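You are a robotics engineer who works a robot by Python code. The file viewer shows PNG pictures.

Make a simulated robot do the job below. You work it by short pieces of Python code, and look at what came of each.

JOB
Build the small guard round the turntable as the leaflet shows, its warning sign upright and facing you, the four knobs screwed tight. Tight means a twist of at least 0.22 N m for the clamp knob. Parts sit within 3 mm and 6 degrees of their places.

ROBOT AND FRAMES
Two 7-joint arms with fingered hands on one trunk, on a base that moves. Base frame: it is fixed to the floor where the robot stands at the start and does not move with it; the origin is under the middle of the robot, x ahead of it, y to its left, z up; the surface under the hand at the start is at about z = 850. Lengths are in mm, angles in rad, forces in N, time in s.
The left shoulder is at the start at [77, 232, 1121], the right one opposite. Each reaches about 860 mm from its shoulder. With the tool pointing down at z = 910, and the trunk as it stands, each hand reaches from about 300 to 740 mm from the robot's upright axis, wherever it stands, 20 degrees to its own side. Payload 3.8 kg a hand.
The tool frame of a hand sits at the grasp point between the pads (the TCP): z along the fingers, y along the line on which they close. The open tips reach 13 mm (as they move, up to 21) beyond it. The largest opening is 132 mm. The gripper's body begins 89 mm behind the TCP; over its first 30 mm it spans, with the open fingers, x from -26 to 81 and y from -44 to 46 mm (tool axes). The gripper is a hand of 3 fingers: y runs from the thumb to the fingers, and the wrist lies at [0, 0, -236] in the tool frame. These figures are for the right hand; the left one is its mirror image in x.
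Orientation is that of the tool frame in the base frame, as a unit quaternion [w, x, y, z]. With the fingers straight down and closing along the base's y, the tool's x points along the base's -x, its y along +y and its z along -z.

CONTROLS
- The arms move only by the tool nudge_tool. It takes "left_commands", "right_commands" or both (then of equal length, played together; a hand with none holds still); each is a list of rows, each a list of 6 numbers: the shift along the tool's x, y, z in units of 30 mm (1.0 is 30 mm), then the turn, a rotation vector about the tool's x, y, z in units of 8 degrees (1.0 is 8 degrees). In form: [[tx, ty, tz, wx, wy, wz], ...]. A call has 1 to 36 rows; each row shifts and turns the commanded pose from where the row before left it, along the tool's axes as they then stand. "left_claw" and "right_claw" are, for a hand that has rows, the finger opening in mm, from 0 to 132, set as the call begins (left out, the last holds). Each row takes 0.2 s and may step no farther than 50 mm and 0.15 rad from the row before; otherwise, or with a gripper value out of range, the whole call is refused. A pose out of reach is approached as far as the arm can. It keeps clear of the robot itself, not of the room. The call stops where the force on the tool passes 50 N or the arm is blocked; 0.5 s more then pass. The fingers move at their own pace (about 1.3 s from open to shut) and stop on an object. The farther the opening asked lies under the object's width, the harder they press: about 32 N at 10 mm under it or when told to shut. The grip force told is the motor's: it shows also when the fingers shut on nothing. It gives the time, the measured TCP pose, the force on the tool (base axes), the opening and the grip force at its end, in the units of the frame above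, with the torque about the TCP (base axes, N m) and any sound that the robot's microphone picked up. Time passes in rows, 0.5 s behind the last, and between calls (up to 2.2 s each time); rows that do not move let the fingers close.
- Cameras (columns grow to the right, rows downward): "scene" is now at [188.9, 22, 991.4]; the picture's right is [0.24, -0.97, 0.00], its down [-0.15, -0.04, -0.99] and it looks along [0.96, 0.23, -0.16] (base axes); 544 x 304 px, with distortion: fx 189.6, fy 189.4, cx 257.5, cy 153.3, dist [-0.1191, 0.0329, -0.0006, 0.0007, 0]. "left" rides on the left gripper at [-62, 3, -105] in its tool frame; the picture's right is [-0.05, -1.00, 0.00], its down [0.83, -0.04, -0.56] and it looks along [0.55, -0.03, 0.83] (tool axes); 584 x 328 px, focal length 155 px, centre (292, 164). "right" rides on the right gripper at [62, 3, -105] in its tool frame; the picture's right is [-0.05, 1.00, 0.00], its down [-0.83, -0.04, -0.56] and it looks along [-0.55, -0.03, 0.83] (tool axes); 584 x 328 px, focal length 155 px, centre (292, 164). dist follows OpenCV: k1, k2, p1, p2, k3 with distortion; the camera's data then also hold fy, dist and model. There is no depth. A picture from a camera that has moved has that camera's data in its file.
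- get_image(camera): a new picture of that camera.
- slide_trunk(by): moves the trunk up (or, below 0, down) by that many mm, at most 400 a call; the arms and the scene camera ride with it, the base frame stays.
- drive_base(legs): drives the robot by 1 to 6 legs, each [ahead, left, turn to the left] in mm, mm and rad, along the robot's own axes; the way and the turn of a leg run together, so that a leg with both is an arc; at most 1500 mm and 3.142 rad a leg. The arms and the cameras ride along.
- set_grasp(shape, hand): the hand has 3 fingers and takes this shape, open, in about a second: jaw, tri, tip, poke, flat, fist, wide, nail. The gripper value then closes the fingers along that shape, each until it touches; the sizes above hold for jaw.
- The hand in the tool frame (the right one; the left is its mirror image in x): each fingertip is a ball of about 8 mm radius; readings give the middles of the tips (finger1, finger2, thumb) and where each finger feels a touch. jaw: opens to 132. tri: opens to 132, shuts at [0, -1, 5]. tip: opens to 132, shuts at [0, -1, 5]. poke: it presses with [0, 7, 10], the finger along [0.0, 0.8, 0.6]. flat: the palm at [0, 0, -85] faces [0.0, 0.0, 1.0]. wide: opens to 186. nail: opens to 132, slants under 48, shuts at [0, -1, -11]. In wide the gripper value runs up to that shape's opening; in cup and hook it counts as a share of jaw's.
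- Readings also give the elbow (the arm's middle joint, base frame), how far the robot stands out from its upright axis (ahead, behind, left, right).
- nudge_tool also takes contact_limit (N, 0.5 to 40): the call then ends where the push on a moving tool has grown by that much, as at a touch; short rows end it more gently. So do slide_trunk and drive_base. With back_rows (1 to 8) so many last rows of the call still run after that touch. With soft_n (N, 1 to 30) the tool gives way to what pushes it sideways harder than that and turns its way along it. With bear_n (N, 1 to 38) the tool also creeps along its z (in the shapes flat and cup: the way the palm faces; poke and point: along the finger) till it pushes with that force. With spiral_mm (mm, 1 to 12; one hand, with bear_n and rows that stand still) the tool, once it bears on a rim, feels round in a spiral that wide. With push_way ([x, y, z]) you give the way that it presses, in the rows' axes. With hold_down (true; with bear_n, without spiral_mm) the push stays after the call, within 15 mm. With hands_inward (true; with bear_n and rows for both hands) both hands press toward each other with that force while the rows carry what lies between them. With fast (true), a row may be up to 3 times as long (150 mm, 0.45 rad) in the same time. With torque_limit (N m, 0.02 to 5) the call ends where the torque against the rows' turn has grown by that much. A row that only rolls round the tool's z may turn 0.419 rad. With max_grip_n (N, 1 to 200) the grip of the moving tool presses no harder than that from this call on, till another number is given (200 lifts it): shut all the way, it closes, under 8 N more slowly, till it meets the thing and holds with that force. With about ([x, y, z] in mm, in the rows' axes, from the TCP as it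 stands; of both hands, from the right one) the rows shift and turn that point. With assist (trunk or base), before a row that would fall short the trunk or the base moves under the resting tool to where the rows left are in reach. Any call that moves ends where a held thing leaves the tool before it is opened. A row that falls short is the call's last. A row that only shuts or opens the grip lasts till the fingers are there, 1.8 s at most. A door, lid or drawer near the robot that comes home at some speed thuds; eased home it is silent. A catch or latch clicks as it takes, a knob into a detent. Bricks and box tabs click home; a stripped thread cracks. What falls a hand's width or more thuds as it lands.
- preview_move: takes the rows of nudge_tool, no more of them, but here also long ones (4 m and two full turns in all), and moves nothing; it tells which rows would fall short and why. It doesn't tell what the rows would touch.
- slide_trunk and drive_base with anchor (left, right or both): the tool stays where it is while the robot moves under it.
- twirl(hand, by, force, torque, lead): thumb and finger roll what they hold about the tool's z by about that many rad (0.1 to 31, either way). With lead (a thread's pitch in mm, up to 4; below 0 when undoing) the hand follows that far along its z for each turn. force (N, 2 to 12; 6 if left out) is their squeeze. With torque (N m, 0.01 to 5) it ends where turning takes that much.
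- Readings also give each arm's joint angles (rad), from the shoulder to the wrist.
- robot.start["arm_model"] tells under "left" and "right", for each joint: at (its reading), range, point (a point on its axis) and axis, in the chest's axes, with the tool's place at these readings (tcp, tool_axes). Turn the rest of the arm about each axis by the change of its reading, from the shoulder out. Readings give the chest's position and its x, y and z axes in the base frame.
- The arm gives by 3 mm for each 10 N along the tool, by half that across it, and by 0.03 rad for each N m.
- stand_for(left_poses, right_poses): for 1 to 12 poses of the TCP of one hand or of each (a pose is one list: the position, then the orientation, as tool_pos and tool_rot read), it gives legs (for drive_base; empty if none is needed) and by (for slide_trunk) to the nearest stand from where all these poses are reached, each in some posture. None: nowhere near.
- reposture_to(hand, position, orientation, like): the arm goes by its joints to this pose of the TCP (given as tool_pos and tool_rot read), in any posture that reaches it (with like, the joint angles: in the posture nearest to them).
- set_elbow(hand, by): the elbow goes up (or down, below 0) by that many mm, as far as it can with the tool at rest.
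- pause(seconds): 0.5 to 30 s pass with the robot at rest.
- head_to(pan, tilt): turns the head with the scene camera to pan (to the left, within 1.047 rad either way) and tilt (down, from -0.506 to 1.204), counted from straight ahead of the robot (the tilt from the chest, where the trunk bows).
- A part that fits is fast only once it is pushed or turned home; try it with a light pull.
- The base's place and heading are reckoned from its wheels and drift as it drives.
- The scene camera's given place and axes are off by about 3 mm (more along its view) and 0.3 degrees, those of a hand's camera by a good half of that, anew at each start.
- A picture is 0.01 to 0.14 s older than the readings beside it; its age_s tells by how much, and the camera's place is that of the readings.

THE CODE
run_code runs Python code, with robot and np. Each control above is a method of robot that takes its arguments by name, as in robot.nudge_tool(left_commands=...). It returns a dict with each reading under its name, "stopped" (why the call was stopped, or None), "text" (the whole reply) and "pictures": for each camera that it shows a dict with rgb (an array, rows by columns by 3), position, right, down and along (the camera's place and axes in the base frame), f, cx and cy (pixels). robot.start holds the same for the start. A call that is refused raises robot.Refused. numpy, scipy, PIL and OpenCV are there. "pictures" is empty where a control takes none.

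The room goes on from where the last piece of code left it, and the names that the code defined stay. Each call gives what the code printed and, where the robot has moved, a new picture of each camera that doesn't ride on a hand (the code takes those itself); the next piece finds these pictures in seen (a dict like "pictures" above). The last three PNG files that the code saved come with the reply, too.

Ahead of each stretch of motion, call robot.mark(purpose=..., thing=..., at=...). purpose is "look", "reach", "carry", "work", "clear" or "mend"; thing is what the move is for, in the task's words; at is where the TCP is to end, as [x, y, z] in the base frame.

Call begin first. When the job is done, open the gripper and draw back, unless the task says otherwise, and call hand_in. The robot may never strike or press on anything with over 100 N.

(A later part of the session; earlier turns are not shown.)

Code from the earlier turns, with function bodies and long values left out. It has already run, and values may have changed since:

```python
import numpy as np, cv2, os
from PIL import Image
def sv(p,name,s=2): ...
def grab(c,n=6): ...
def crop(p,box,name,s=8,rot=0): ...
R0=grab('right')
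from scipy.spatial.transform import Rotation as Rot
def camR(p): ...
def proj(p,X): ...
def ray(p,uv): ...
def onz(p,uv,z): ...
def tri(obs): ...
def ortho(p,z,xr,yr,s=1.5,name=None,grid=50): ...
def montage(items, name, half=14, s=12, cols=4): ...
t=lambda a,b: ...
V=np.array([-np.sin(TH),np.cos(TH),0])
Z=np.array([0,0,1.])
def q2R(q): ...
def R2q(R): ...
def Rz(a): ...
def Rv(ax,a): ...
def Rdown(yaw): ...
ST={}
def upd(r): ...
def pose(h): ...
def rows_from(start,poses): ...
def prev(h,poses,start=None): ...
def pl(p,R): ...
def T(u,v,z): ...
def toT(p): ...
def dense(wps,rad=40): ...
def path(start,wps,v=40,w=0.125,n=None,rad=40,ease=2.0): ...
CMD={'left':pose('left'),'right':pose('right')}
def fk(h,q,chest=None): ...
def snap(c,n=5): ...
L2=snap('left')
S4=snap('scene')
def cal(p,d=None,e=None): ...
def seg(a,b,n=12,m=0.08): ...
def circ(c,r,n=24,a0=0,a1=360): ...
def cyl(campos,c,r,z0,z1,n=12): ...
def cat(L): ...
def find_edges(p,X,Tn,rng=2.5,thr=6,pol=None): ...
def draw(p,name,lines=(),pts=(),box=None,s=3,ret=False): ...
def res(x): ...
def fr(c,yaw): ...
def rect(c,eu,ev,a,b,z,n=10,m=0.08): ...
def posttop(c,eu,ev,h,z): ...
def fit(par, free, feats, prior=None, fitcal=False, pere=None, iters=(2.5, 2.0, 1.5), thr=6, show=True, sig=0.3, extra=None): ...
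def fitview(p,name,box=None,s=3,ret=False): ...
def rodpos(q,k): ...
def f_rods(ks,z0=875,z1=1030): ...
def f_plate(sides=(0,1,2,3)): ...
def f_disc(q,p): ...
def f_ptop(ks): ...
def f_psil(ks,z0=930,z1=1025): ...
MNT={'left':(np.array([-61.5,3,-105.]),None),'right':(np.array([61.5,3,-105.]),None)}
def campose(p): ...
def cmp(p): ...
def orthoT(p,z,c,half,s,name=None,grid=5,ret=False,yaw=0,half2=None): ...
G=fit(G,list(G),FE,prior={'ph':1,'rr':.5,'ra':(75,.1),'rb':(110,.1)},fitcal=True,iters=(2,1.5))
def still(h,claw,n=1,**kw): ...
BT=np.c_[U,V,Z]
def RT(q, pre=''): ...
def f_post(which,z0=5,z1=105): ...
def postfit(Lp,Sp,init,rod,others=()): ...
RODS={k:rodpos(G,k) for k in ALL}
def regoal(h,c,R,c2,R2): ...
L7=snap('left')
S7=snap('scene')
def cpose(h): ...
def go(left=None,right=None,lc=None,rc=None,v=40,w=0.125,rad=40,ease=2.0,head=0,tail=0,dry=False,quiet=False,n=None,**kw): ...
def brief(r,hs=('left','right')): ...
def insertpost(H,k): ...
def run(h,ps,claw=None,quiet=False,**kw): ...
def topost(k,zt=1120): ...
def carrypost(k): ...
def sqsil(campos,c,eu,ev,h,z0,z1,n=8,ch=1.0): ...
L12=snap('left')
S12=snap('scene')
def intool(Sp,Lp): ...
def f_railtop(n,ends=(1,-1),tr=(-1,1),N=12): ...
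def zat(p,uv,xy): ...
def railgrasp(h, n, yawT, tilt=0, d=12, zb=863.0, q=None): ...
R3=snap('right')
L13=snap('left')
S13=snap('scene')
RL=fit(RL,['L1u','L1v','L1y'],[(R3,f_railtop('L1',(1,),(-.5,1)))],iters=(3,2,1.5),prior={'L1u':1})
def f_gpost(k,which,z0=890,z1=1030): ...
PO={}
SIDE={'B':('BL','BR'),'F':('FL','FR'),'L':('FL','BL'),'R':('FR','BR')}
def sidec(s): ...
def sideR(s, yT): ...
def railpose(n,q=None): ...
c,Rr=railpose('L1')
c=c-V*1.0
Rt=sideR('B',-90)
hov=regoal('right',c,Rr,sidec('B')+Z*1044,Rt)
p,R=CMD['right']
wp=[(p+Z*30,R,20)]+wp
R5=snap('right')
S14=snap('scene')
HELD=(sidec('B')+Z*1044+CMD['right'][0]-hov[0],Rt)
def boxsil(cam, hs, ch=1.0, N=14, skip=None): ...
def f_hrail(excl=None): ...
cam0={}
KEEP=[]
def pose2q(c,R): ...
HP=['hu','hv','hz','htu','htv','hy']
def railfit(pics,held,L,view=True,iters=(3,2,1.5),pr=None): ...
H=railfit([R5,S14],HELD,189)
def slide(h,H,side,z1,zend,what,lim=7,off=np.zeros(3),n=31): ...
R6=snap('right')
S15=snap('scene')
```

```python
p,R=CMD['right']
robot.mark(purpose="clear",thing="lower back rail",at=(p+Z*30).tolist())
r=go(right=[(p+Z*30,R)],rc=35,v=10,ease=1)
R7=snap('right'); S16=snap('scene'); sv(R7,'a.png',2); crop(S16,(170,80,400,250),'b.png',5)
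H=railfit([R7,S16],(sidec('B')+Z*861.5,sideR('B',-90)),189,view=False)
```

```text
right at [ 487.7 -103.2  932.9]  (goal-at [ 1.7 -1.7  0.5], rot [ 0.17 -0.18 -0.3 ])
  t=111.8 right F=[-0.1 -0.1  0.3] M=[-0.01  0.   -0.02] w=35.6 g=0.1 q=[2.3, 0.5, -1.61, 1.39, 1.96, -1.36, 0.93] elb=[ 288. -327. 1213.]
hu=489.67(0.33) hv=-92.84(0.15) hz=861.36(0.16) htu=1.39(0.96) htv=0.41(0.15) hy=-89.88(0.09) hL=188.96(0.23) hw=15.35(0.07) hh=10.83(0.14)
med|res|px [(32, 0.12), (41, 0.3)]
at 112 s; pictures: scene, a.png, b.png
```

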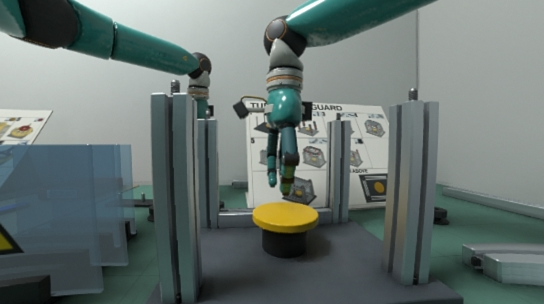

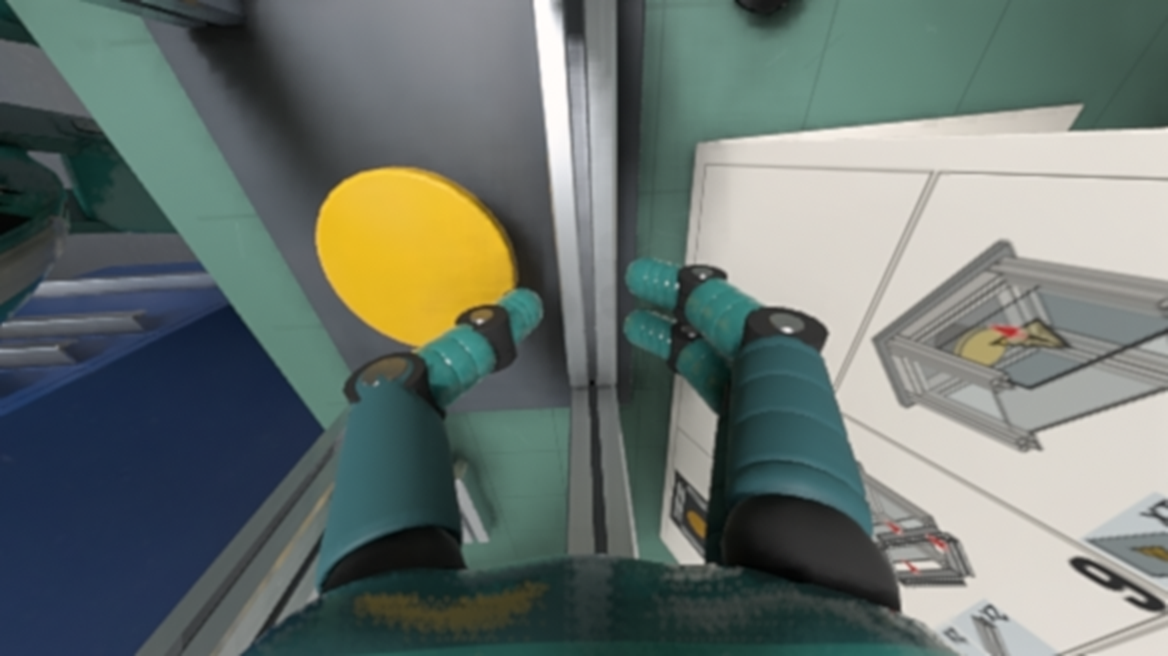

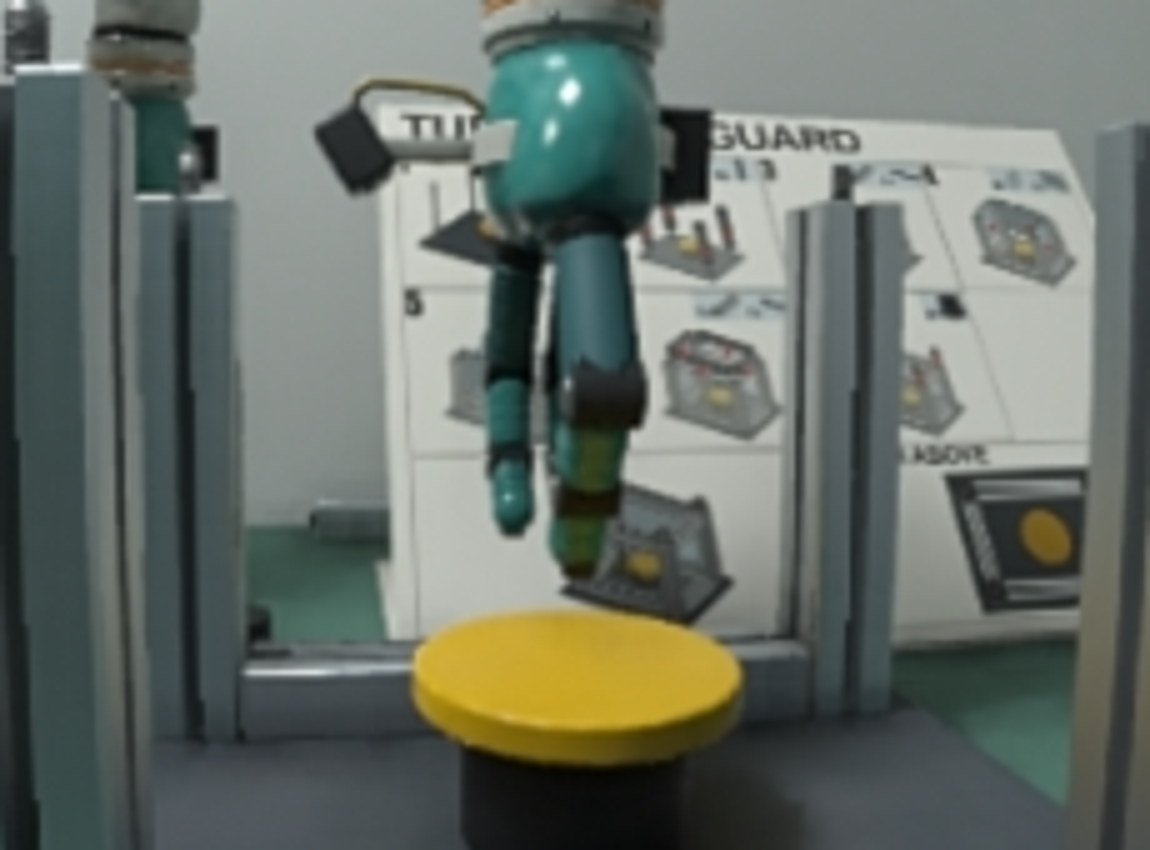

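```python
def onx(p,uv,x):
    q=intool(p,p); d=ray(q,uv); return (q['position']+d*(x-q['position'][0])/d[0]).round(1)
for nm,p,pts in (('w27',R6,[((497,316),10),((397,366),12),((692,273),22),((773,322),24)]),('w52',R3,[((463,317),10),((363,378),12),((724,273),22),((803,328),24)])):
    print(nm,[onx(p,(a/2,b/2),x).tolist() for (a,b),x in pts])
print([onx(R6,(a/2,b/2),x).tolist() for (a,b),x in (((472,323),10),((524,315),10),((361,380),12),((438,360),12))])
gR=railgrasp('right','L3',21,d=46)
gR=(gR[0],gR[1]@Rv([0,1,0],-3.5)); print(toT(gR[0]),toT(-gR[1][:,2]))
p,R=CMD['right']
wr=[(p+Z*(1105-p[2]),R,45),(T(440,-450,1090),Rdown(0),120),(gR[0]+Z*110+V*15,gR[1],50),(gR[0]+Z*45,gR[1])]
go(right=wr+[gR],dry=True)
```

```text
w27 [[10.0, -29.8, -14.9], [12.0, -50.1, -42.4], [22.0, 35.5, -13.7], [24.0, 43.9, -46.9]]
w52 [[10.0, -41.8, -14.6], [12.0, -56.8, -46.7], [22.0, 45.2, -14.8], [24.0, 48.9, -49.7]]
[[10.0, -37.3, -18.8], [10.0, -20.4, -15.1], [12.0, -56.8, -47.5], [12.0, -39.6, -40.5]]
[ 437.26606326 -687.62536209  867.3       ] [-6.10485293e-02  3.53684679e-05  9.98134798e-01]
25 rows: every row is in reach
at 112 s; pictures: scene
```

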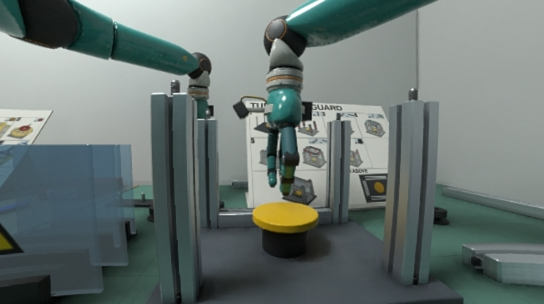

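```python
robot.mark(purpose="reach",thing="lower front rail",at=gR[0].tolist())
r=go(right=wr,rc=43)
R8=snap('right')
RL=fit(RL,['L3u','L3v','L3y'],[(R8,f_railtop('L3',(1,),(-.2,1)))],iters=(3,2,1.5),prior={'L3u':1}); fitview(R8,'a.png',s=2)
RL=fit(RL,['L2u','L2v','L2y'],[(R8,f_railtop('L2',(-1,),(-1,-.5))),(R3,f_railtop('L2',(-1,),(-1,-.5))),(R0,f_railtop('L2'))],iters=(3,2,1.5))
```

```text
right at [ 437.5 -687.5  913.9]  (goal-at [-0.2 -0.2 -1.6], rot [-0.04  0.22 -0.35])
  t=117.1 right F=[0.9 0.8 0. ] M=[-0.02  0.02  0.01] w=43.9 g=0.0 q=[1.89, 1.06, -1.4, 0.44, 1.75, -1.56, -2.14] elb=[ 187. -506. 1131.]
L3u=391.42(0.20) L3v=-688.11(0.13) L3y=-0.21(0.16)
med|res|px [(30, 0.15)]
L2u=539.57(0.16) L2v=-627.46(0.27) L2y=1.10(0.21)
med|res|px [(7, 0.68), (30, 0.14), (36, 0.34)]
at 117 s; pictures: scene, a.png
```

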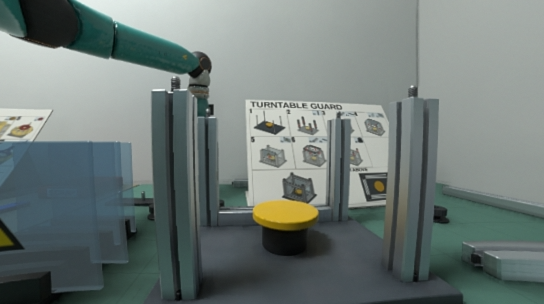

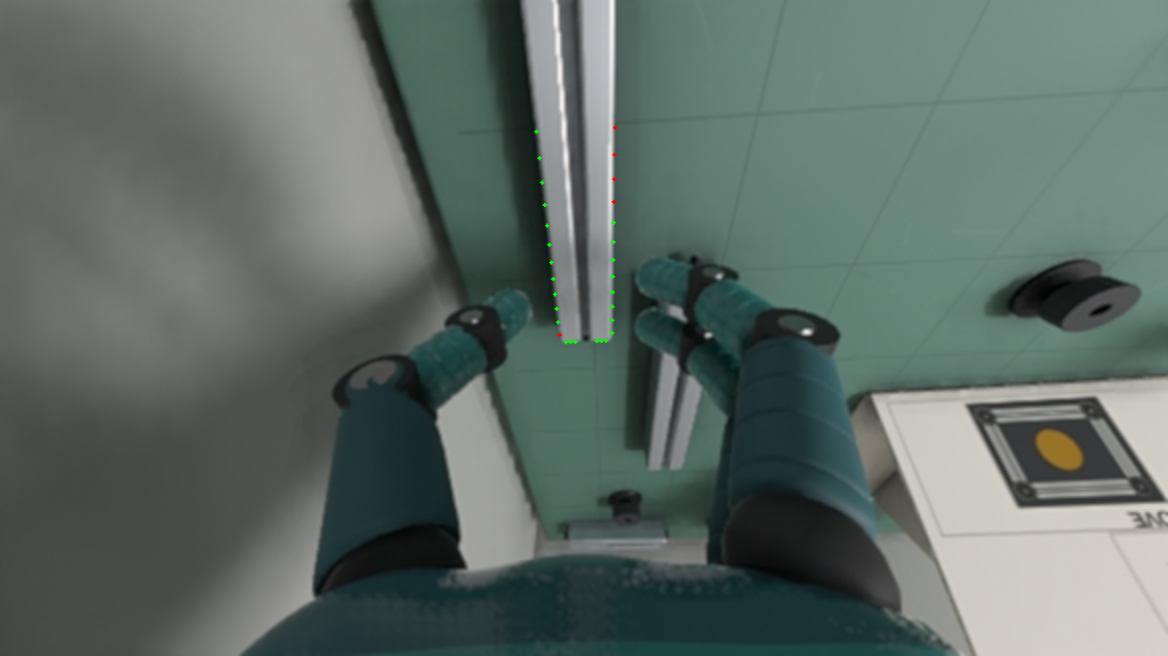

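```python
gR=railgrasp('right','L3',21,d=46); gR=(gR[0]-V*0.7,gR[1]@Rv([0,1,0],-3.5))
robot.mark(purpose="reach",thing="lower front rail",at=gR[0].tolist())
r=go(right=[gR],v=6,ease=1.5,contact_limit=8)
assert not r['stopped']
r=still('right',12); R9=snap('right')
c,Rr=railpose('L3'); p,R=CMD['right']
# expected sag of 3.5 degrees about the grasp
Ds=Rv(R[:,1],-3.5); 
if (Ds@(c-p))[2]>(c-p)[2]: Ds=Ds.T
c2=p+Ds@(c-p); Rr2=Ds@Rr
Rt=sideR('F',90); hov=regoal('right',c2,Rr2,sidec('F')+Z*1056,Rt); print(toT(hov[0]),toT(-hov[1][:,2]))
wp=[(p+Z*30,R,20),(T(410,-600,1010),Rz(10)@R,90),(T(365,-380,1115),Rz(55)@R,90),(hov[0]+Z*40-V*40,hov[1],30),hov]
assert go(right=wp,dry=True)
robot.mark(purpose="carry",thing="lower front rail",at=hov[0].tolist())
r=go(right=wp,ease=2.5)
R10=snap('right'); S17=snap('scene'); sv(R10,'a.png',2); sv(S17,'b.png',3)
HELD=(sidec('F')+Z*1056+CMD['right'][0]-hov[0],Rt)
```

```text
right at [ 437.9 -689.2  869.5]  (goal-at [-0.5  0.6 -2.2], rot [ 0.02  0.32 -0.27])
  t=119.4 right F=[-0.4 -1.1  3. ] M=[ 0.19 -0.02 -0.03] w=43.9 g=0.0 q=[1.81, 1.04, -1.44, 0.45, 1.8, -1.47, -2.14] elb=[ 187. -508. 1114.]
    > right_touch: [-, [-12.1, 48.3, -4.1], -]
  t=120.5 right F=[ 0.2 -0.1  0.7] M=[-0.01 -0.02  0.03] w=27.1 g=32.4 q=[1.81, 1.04, -1.44, 0.46, 1.8, -1.47, -2.14] elb=[ 189. -507. 1112.]
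    > left_mean force: [0.1, -0.15, -0.01]
    > right_mean force: [-0.04, -0.02, 1.1]
    > right_touch: [[12.0, 16.0, 5.3], [-11.6, 16.4, 3.6], [-0.1, -13.9, 3.1]]
   tips [[11.6, 21.6, 5.1], [-12.2, 21.2, 5.0], [0.2, -19.6, 2.9]]
[ 339.38561034  -47.18326825 1074.03678445] [-7.48836246e-18  7.98140070e-18  1.00000000e+00]
22 rows: every row is in reach
 right at [ 337.4  -46.1 1070. ]  (goal-at [ 2.  -1.1  4. ], rot [ 0.07  0.02 -0.12])
  t=125.6 right F=[-0.9  0.1 -1.5] M=[ 0.08 -0.02 -0.05] w=27.1 g=32.2 q=[2.44, 0.57, -1.23, 1.75, 2.08, -1.64, -1.75] elb=[ 260. -332. 1274.]
    > right_touch: [[12.0, 16.1, 5.1], [-12.3, 16.6, 4.3], [0.0, -14.8, 3.4]]
at 126 s; pictures: scene, a.png, b.png
```

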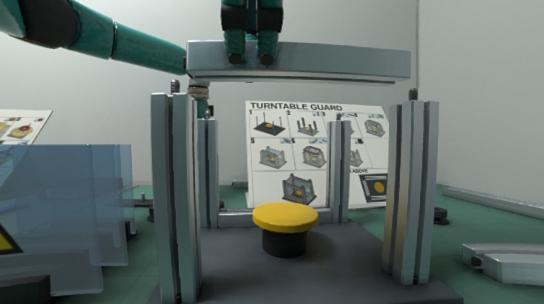

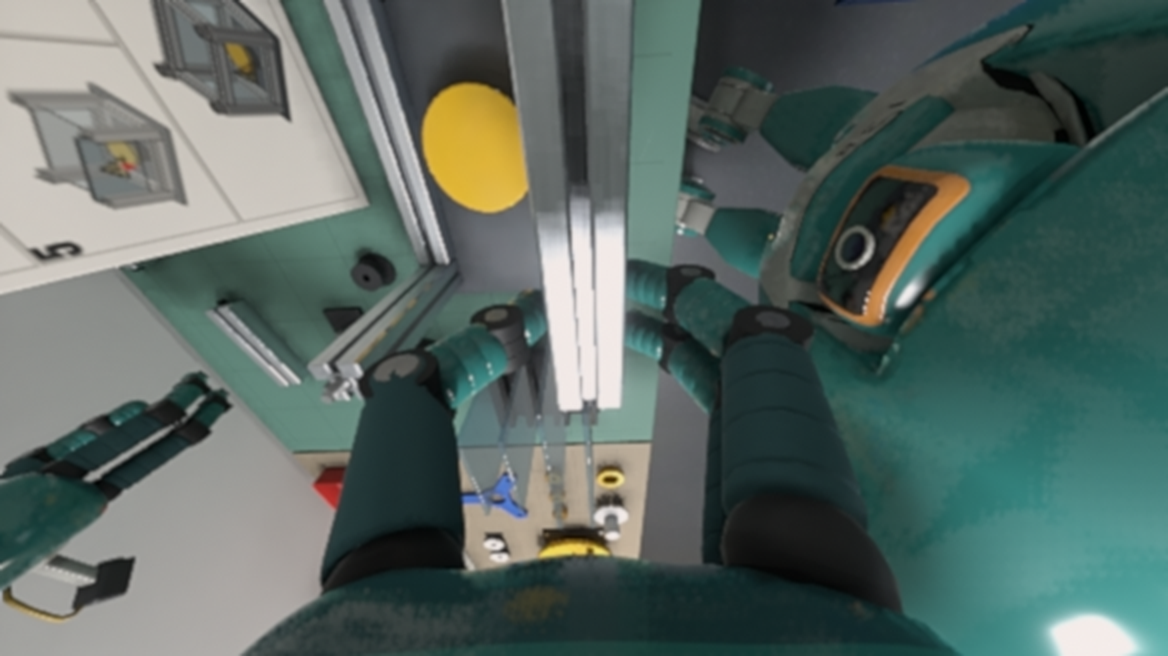

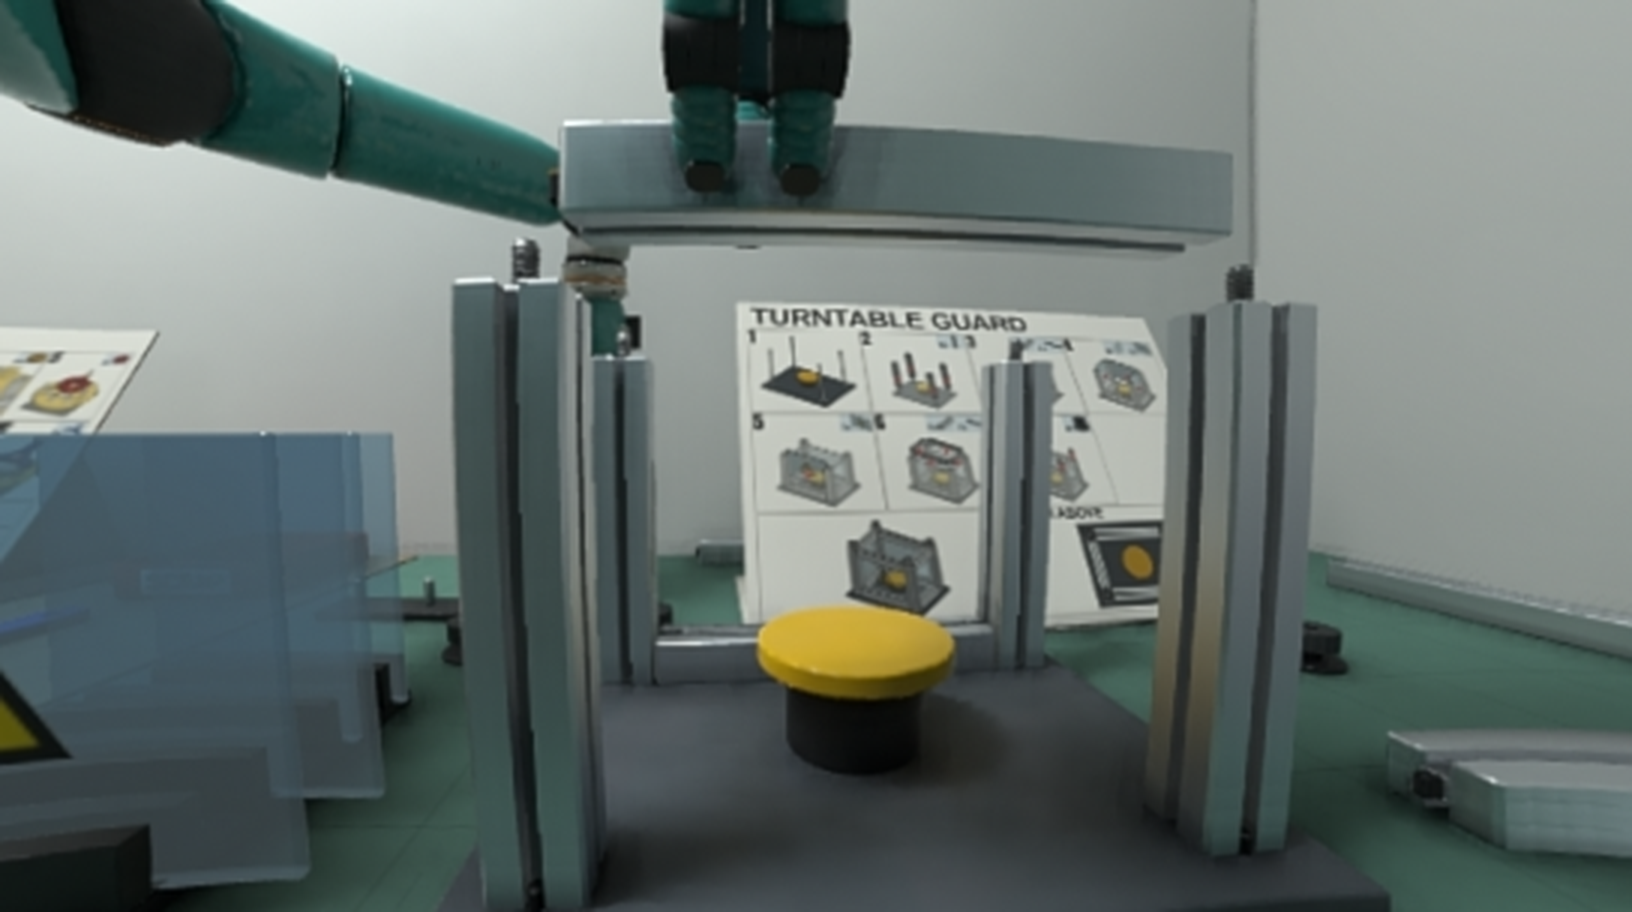

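```python
H=railfit([R10,S17],(HELD[0]+Z*2,HELD[1]),189,iters=(5,4,3,2,1.5))
q=fit(PO,['FLv','FRv','FLu','FRu'],[(S17,f_gpost(k,('sil',),960,1033)) for k in ('FL','FR')],iters=(1.5,1.5),prior={'FLu':.3,'FRu':.3})
print(toT(sidec('F')),{k:toT(RODS[k]).round(1) for k in ('FL','FR')})
```

```text
hu=336.81(0.20) hv=-91.60(0.14) hz=1055.05(0.08) htu=0.72(0.56) htv=1.01(0.07) hy=90.36(0.11) hL=188.75(0.21) hw=14.93(0.08) hh=11.42(0.10)
med|res|px [(25, 0.34), (50, 0.29)]
FLv=15.63(0.14) FRv=-203.56(0.28) FLu=338.39(0.28) FRu=339.63(0.29)
med|res|px [(20, 0.2), (20, 0.45)]
[338.6963522  -93.67596404   0.        ] {'FL': array([338.1,  16.3,   0. ]), 'FR': array([ 339.3, -203.7,    0. ])}
at 126 s; pictures: a.png, b.png
```

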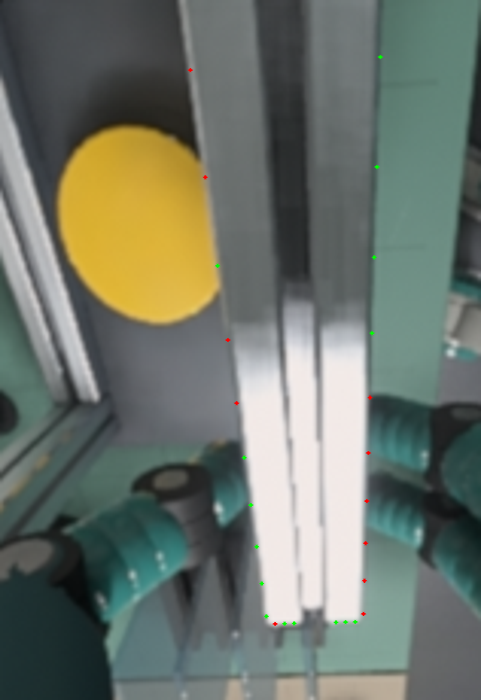

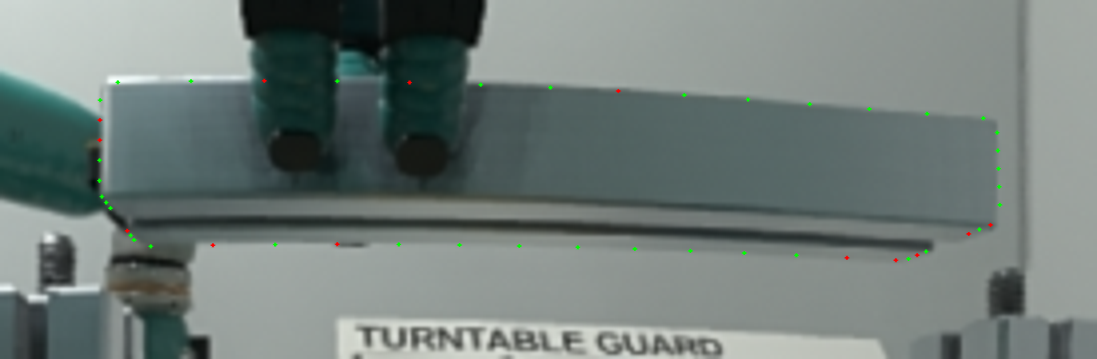

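```python
H['hv']-=0.2
def slide(h,H,side,z1,zend,what,lim=7,off=np.zeros(3),n=31,n1=3):
    c=T(H['hu'],H['hv'],H['hz']); Rh=RT(H,'h'); Rt=sideR(side,H['hy'])
    g1=regoal(h,c,Rh,sidec(side)+off+Z*z1,Rt); g2=(g1[0]-Z*(z1-zend),g1[1])
    robot.mark(purpose="carry",thing=what,at=(g2[0]+Z*4).tolist())
    pa=path(CMD[h],[g1],ease=.5,n=n1); pb=path(g1,[g2],n=n,ease=1.5)
    r=run(h,pa+pb,contact_limit=lim)
    print('underside z ~',round(z1-(g1[0][2]-CMD[h][0][2]),1)); return r
r=slide('right',H,'F',1042,857,'lower front rail',off=-V*0.2,n=32,n1=4)
R11=snap('right'); S18=snap('scene'); sv(R11,'a.png',2); sv(S18,'b.png',2)
```

```text
right at [339.4 -48.6 878.6]  (goal-at [-0.3  0.2 -5.8], rot [ 0.25 -0.15 -0.14])
  t=134.7 right F=[-0.5 -0.8  1.1] M=[0.01 0.07 0.01] w=26.9 g=31.9 q=[2.15, 0.5, -1.48, 1.95, 1.69, -1.35, -1.62] elb=[ 292. -343. 1175.]
    > right_touch: [[12.0, 15.3, 3.4], [-11.4, 14.9, 3.8], [0.1, -14.8, 3.5]]
    > stopped in row 36 (right hand): the force on the tool changed by as much as was asked; the commanded pose now lies on the row's line, as far along as the tool got
underside z ~ 862.8
at 135 s; pictures: scene, a.png, b.png
```

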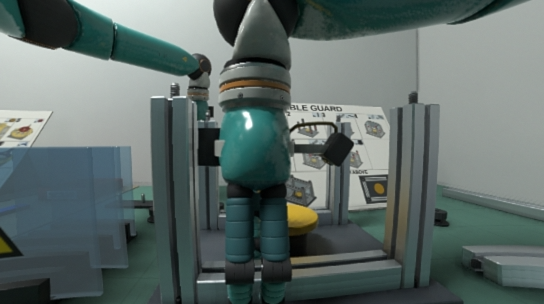

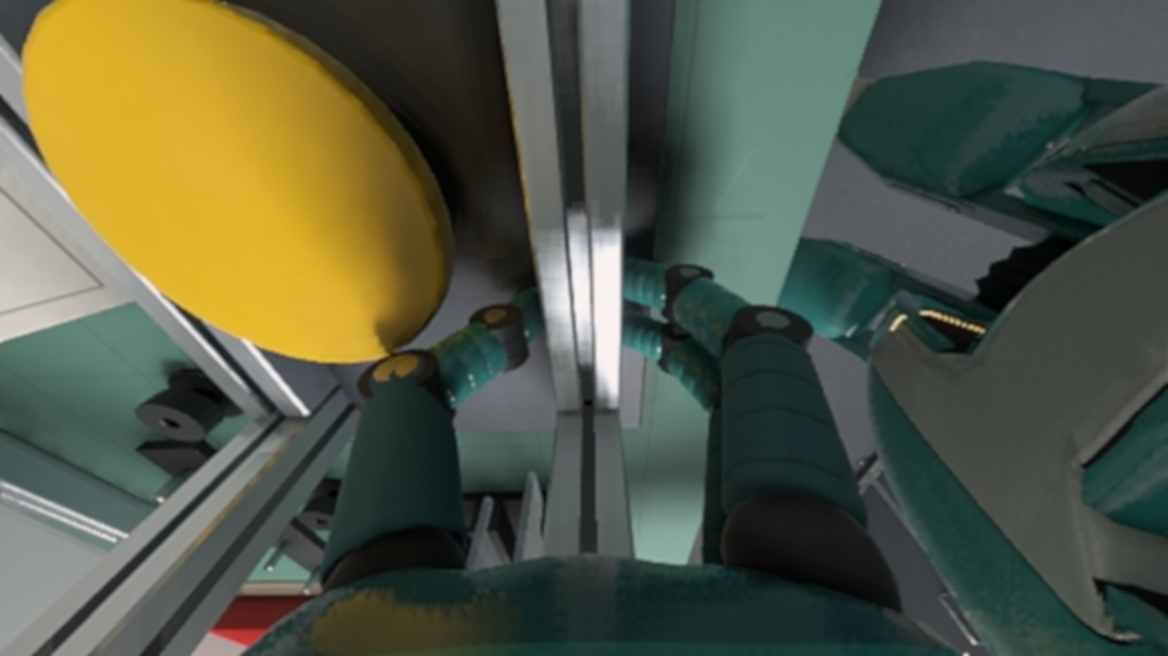

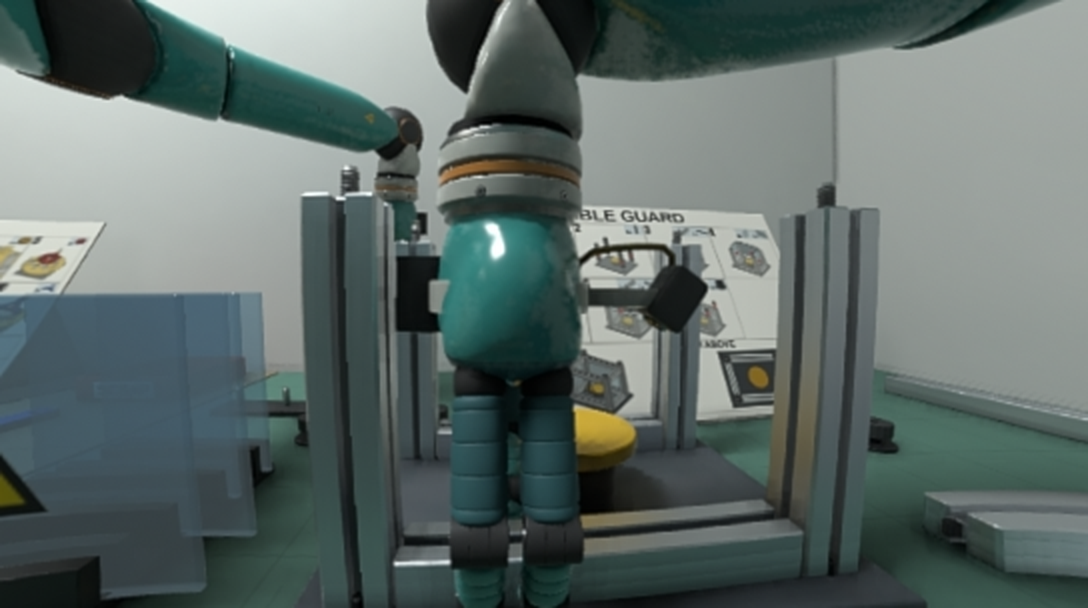

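```python
def cambox(h,d0,d1,hw,hh):
    t_,M=MNT[h]; K=[t_+M[2]*d+M[0]*a*hw+M[1]*b*hh for d in (d0,d1) for a,b in((-1,-1),(-1,1),(1,1),(1,-1))]
    return np.array(K)
def boxlines(K): return [[K[i] for i in (0,1,2,3,0)],[K[i] for i in (4,5,6,7,4)]]+[[K[i],K[i+4]] for i in range(4)]
ims=[]
for Sp,Hp,h in ((S18,R11,'right'),(S15,R6,'right'),(S12,L12,'left'),(S7,L7,'left'),(R10,L13,'left'),(S4,L2,'left')):
    q=intool(Sp,Hp); K=cambox(h,-28,-2,13,10.5); c=proj(q,K.mean(0)); r_=np.abs(proj(q,K)-c).max()*1.5
    im=draw(q,None,boxlines(K),box=(c[0]-r_,c[1]-r_,c[0]+r_,c[1]+r_),s=420/(2*r_),ret=True); ims.append(cv2.resize(im,(420,420)))
Image.fromarray(np.vstack([np.hstack(ims[:3]),np.hstack(ims[3:])])).save('a.png'); print(cambox('right',-28,-2,13,10.5).round(1))
```

```text
[[  86.4   -8.7 -122.5]
 [  69.    -9.6 -134.1]
 [  67.6   16.3 -134.1]
 [  85.    17.3 -122.5]
 [  72.    -9.5 -100.8]
 [  54.6  -10.4 -112.5]
 [  53.2   15.6 -112.5]
 [  70.7   16.5 -100.8]]
at 135 s; pictures: a.png
```

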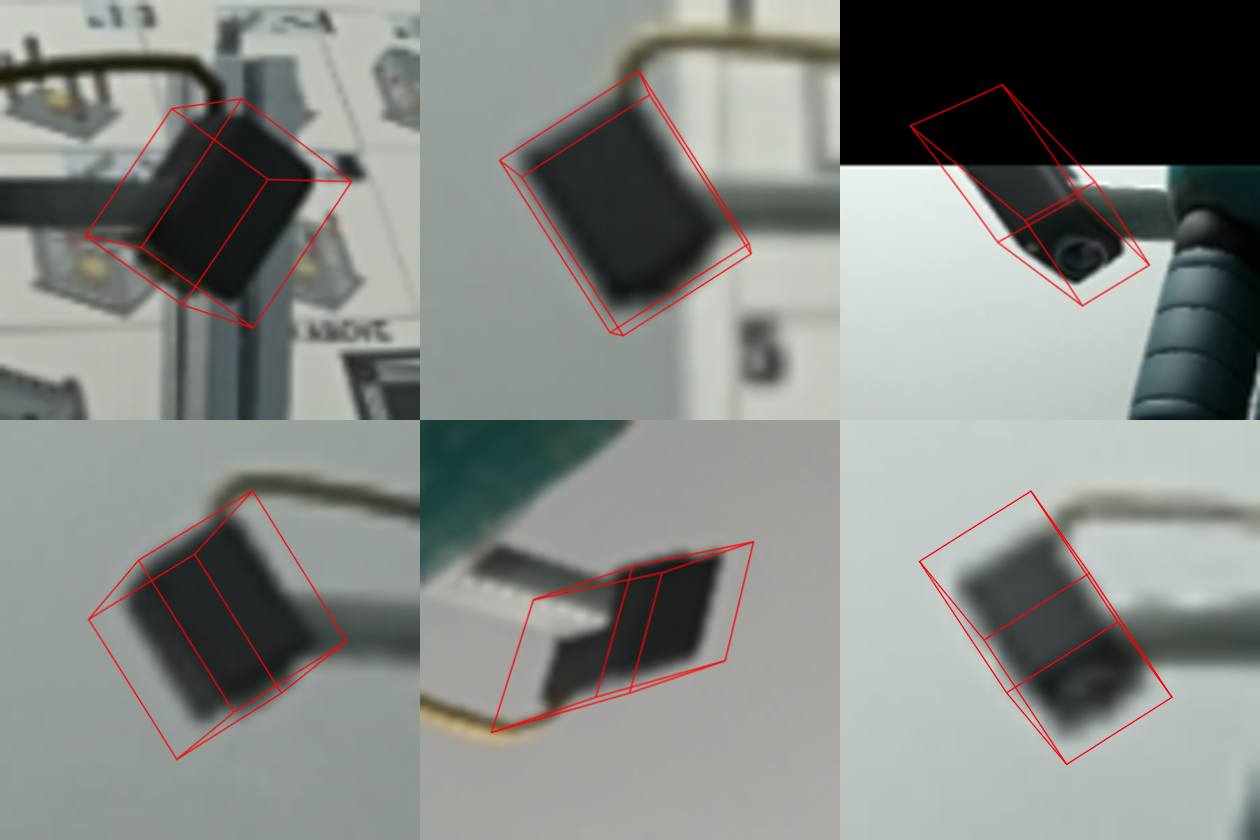

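```python
RL=fit(RL,['S2u','S2v','S2y'],[(L13,f_railtop('S2')),(L2,f_railtop('S2'))],iters=(2,1.5))
RL=fit(RL,['L4u','L4v','L4y'],[(L13,f_railtop('L4')),(L2,f_railtop('L4',(1,),(.65,1),4)),(L2,f_railtop('L4',(-1,),(-1,-.6),4))],iters=(2.5,2,1.5))
gR=railgrasp('right','S1',111,tilt=12,d=16,zb=864.5); gL=railgrasp('left','S2',121,tilt=12,d=16,zb=864.5)
p,R=CMD['right']
wr=[(p+Z*(1112-p[2]),R,35),(T(340,-330,1112),R,60),(gR[0]+Z*40,gR[1])]
wl=[(gL[0]+Z*40,gL[1])]
assert go(left=wl+[gL],right=wr+[gR],dry=True)
robot.mark(purpose="reach",thing="short lower rails",at=gR[0].tolist())
r=go(right=[(p+Z*40,R)],rc=35,v=20,ease=1,head=1)
wr=[(p+Z*(1112-p[2]),R,35)]+wr[1:]
r=go(left=wl,right=wr,rc=43,lc=43)
R12=snap('right'); L14=snap('left'); S19=snap('scene')
RL=fit(RL,['S1u','S1v','S1y'],[(R12,f_railtop('S1'))],iters=(3,2,1.5)); fitview(R12,'a.png',s=2)
RL=fit(RL,['S2u','S2v','S2y'],[(L14,f_railtop('S2'))],iters=(3,2,1.5)); fitview(L14,'b.png',s=2)
```

```text
S2u=749.01(0.11) S2v=105.92(0.11) S2y=100.43(0.17)
med|res|px [(36, 0.26), (36, 0.32)]
L4u=815.52(0.30) L4v=-94.47(0.42) L4y=95.32(0.27)
med|res|px [(15, 0.77), (10, 0.77), (7, 0.74)]
21 rows: every row is in reach
 right at [338.8 -48.2 918.7]  (goal-at [ 0.6 -0.4 -0.1], rot [ 0.31 -0.07 -0.2 ])
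  t=136.8 right F=[-0.4  0.1  0.3] M=[ 0.02 -0.02  0.  ] w=35.0 g=0.0 q=[2.2, 0.52, -1.41, 1.94, 1.77, -1.41, -1.64] elb=[ 287. -345. 1192.]
 left at [751.1  89.4 907.5]  (goal-at [-0.4  0.6  1.1], rot [ 0.29  0.18 -0.23])
 right at [ 349.6 -351.7  910.3]  (goal-at [-0.8  1.  -1.7], rot [ 0.32  0.08 -0.3 ])
  t=140.9 left F=[-0.5 -0.  -0.4] M=[-0.   -0.03  0.02] w=42.1 g=0.0 q=[2.0, 1.15, -1.61, 1.14, -1.46, 1.32, 0.99] elb=[ 468.  269. 1167.] right F=[-0.  -0.1  0.1] M=[-0.02 -0.02  0.  ] w=42.1 g=0.0 q=[1.85, 1.43, -1.29, 2.22, 1.56, -1.34, -2.28] elb=[  83. -555. 1165.]
S1u=350.56(0.09) S1v=-368.59(0.09) S1y=90.52(0.15)
med|res|px [(26, 0.16)]
S2u=748.44(0.09) S2v=105.34(0.07) S2y=100.43(0.14)
med|res|px [(29, 0.11)]
at 141 s; pictures: scene, a.png, b.png
```

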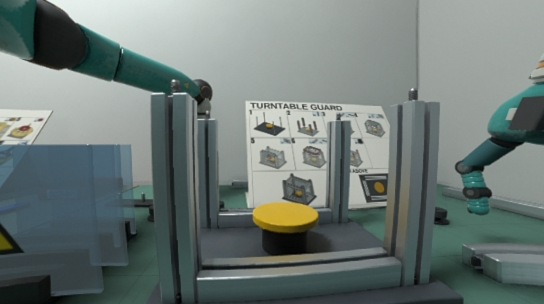

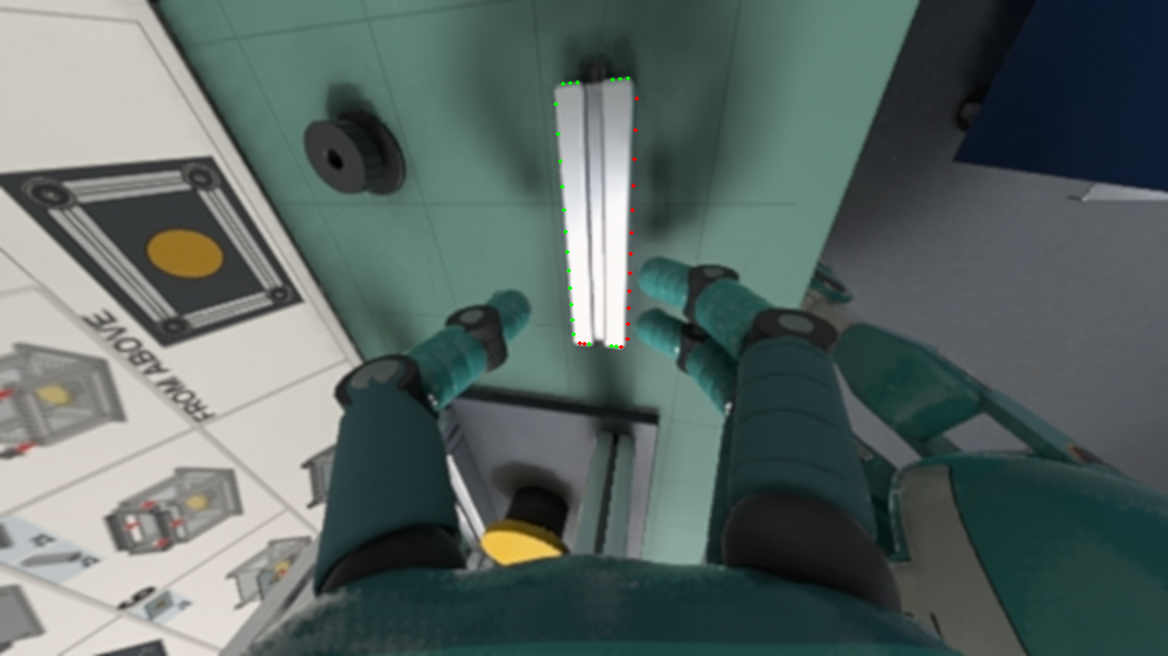

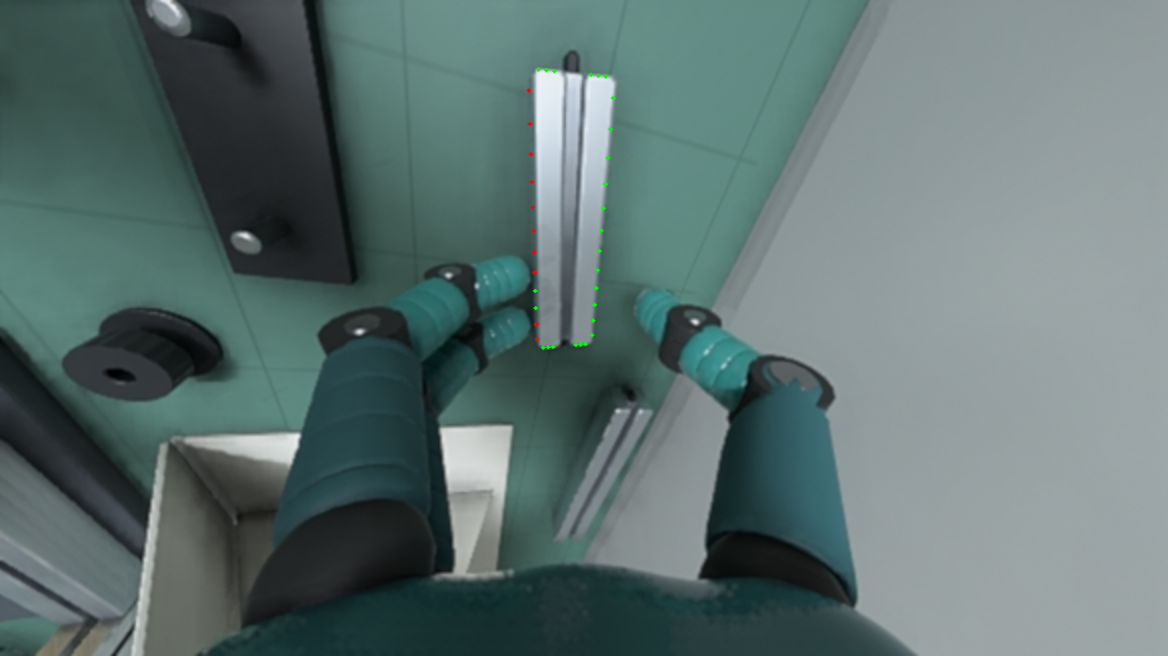

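```python
RL['rw']=14.6
RL=fit(RL,['S1u','S1v','S1y','S2u','S2v','S2y','rw','rz'],[(R12,f_railtop('S1')),(L14,f_railtop('S2')),(L13,f_railtop('S2'))],iters=(2,1.5))
gR=railgrasp('right','S1',111,tilt=12,d=16,zb=864.5); gL=railgrasp('left','S2',121,tilt=12,d=16,zb=864.5)
robot.mark(purpose="reach",thing="short lower rails",at=gR[0].tolist())
r=go(left=[gL],right=[gR],v=6,ease=1.5,contact_limit=6)
r=upd(robot.nudge_tool(left_commands=[[0.]*6],right_commands=[[0.]*6],left_claw=21.,right_claw=21.)); brief(r)
R13=snap('right'); L15=snap('left'); sv(R13,'a.png',2); sv(L15,'b.png',2)
```

```text
S1u=351.36(0.08) S1v=-368.50(0.09) S1y=90.52(0.11) S2u=749.26(0.07) S2v=105.61(0.07) S2y=100.15(0.10) rw=14.53(0.05) rz=872.94(0.18)
med|res|px [(36, 0.16), (36, 0.16), (36, 0.14)]
 left at [751.7  90.5 870.1]  (goal-at [-0.8 -0.9 -1.5], rot [0.39 0.17 0.01])
 right at [ 349.1 -352.4  871. ]  (goal-at [ 0.9 -0.1 -2.4], rot [ 0.26 -0.09 -0.16])
  t=143.3 left F=[-0.8  0.3  3.2] M=[-0.05  0.13 -0.01] w=42.1 g=0.1 q=[1.94, 1.13, -1.62, 1.15, -1.48, 1.26, 0.99] elb=[ 471.  265. 1148.] right F=[-0.9  0.5  5.2] M=[ 0.04  0.12 -0.02] w=42.6 g=0.0 q=[1.77, 1.4, -1.33, 2.22, 1.46, -1.28, -2.26] elb=[  88. -553. 1146.]
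    > left_touch: [[-15.8, 28.7, 14.3], [9.1, 28.8, 13.5], -]
    > right_touch: [[10.4, 27.8, 13.5], [-14.4, 29.2, 14.3], -]
  t=144.4 left F=[ 0.6 -0.3  0.1] M=[0.03 0.01 0.01] w=30.2 g=30.8 q=[1.94, 1.13, -1.62, 1.15, -1.48, 1.25, 1.0] elb=[ 473.  265. 1151.] right F=[-0.3 -0.7  0.6] M=[-0.01  0.    0.01] w=29.6 g=28.9 q=[1.76, 1.4, -1.33, 2.22, 1.45, -1.28, -2.26] elb=[  83. -555. 1146.]
    > left_mean force: [-0.46, -0.12, 1.24]
    > left_touch: [[-11.4, 17.0, 3.9], [11.5, 17.5, 6.3], [0.5, -14.0, 0.7]]
    > right_mean force: [-0.44, 0.01, 1.63]
    > right_touch: [[12.2, 15.6, 4.9], [-12.2, 16.1, 4.4], [-0.1, -15.1, 2.8]]
at 144 s; pictures: scene, a.png, b.png
```

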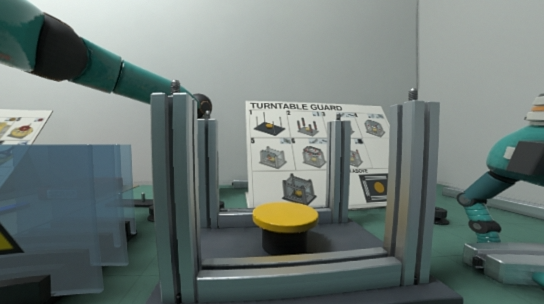

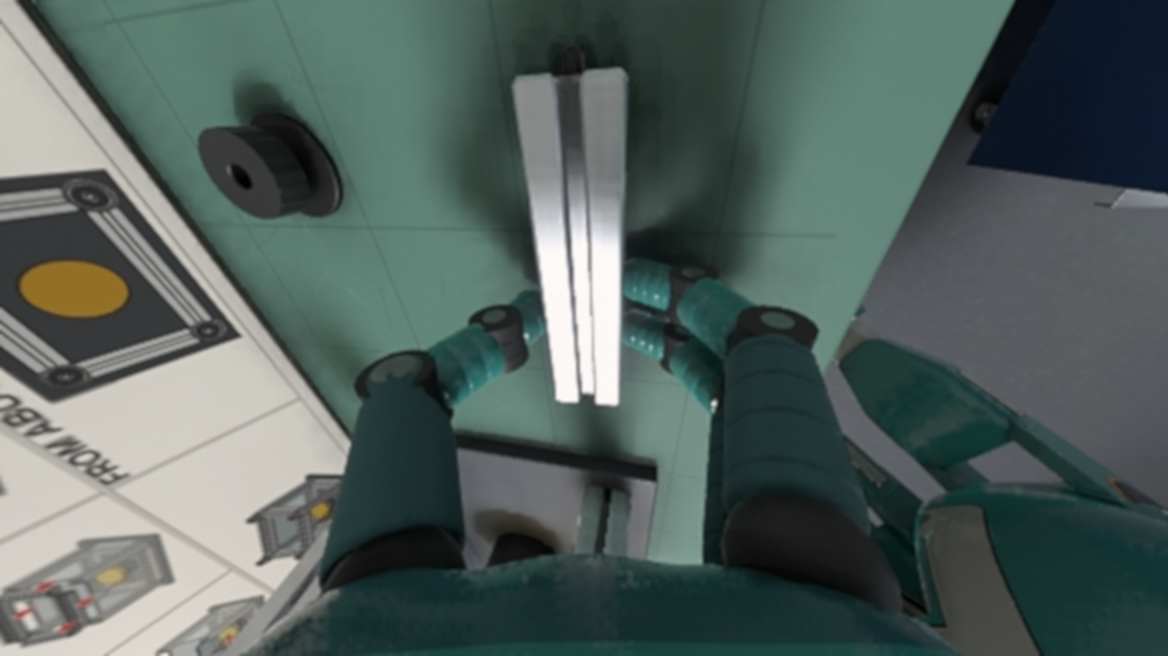

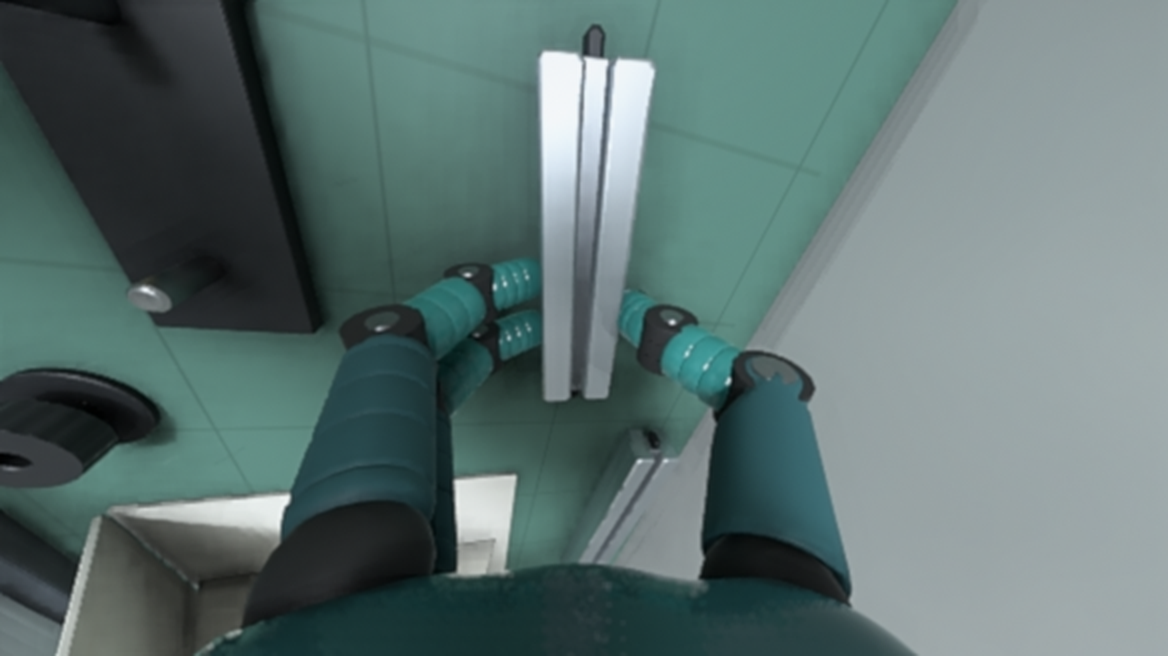

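```python
def f_hrtop(ends=(1,-1),tr=(-1,1)):
    def f(q,p):
        R=RT(q,'h'); c=T(q['hu'],q['hv'],q['hz'])+R[:,2]*21.8; e1,e2=R[:,0],R[:,1]; L=q['hL']/2-0.4; w=q['hw']; out=[]
        for s_ in (1,-1): out.append(seg(c+e1*L*tr[0]+e2*w*s_,c+e1*L*tr[1]+e2*w*s_,16,0.03))
        for e in ends:
            for s_ in (1,-1): out.append(seg(c+e1*L*e+e2*5.5*s_,c+e1*L*e+e2*13*s_,5,0))
        return cat(out)
    return f
def topfit(p,held,L,name=None,iters=(6,4,3,2,1.5),**k):
    q=pose2q(*held); q.update(hL=L,hw=14.53)
    q=fit(q,HP,[(p,f_hrtop(**k))],prior={'htu':6,'htv':6,'hu':5,'hv':5,'hz':5},iters=iters,thr=5)
    if name: fitview(p,name,(230,0,360,230),4)
    return q
HR=topfit(R13,railpose('S1'),119,'a.png'); HL=topfit(L15,railpose('S2'),119,'b.png')
print(ST['left_fingertips'],ST['right_fingertips'])
```

```text
hu=349.22(0.43) hv=-368.88(0.12) hz=854.29(0.37) htu=0.01(1.06) htv=1.24(0.53) hy=90.04(0.14)
med|res|px [(52, 0.17)]
hu=748.57(0.25) hv=106.24(0.05) hz=851.34(0.22) htu=-4.77(0.65) htv=1.61(0.28) hy=99.44(0.09)
med|res|px [(52, 0.12)]
[[-12.4, 21.5, 3.5], [11.3, 21.5, 4.1], [0.1, -19.7, 2.0]] [[11.9, 20.5, 4.0], [-12.7, 21.1, 4.3], [0.0, -21.0, 3.2]]
at 144 s; pictures: a.png, b.png
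```

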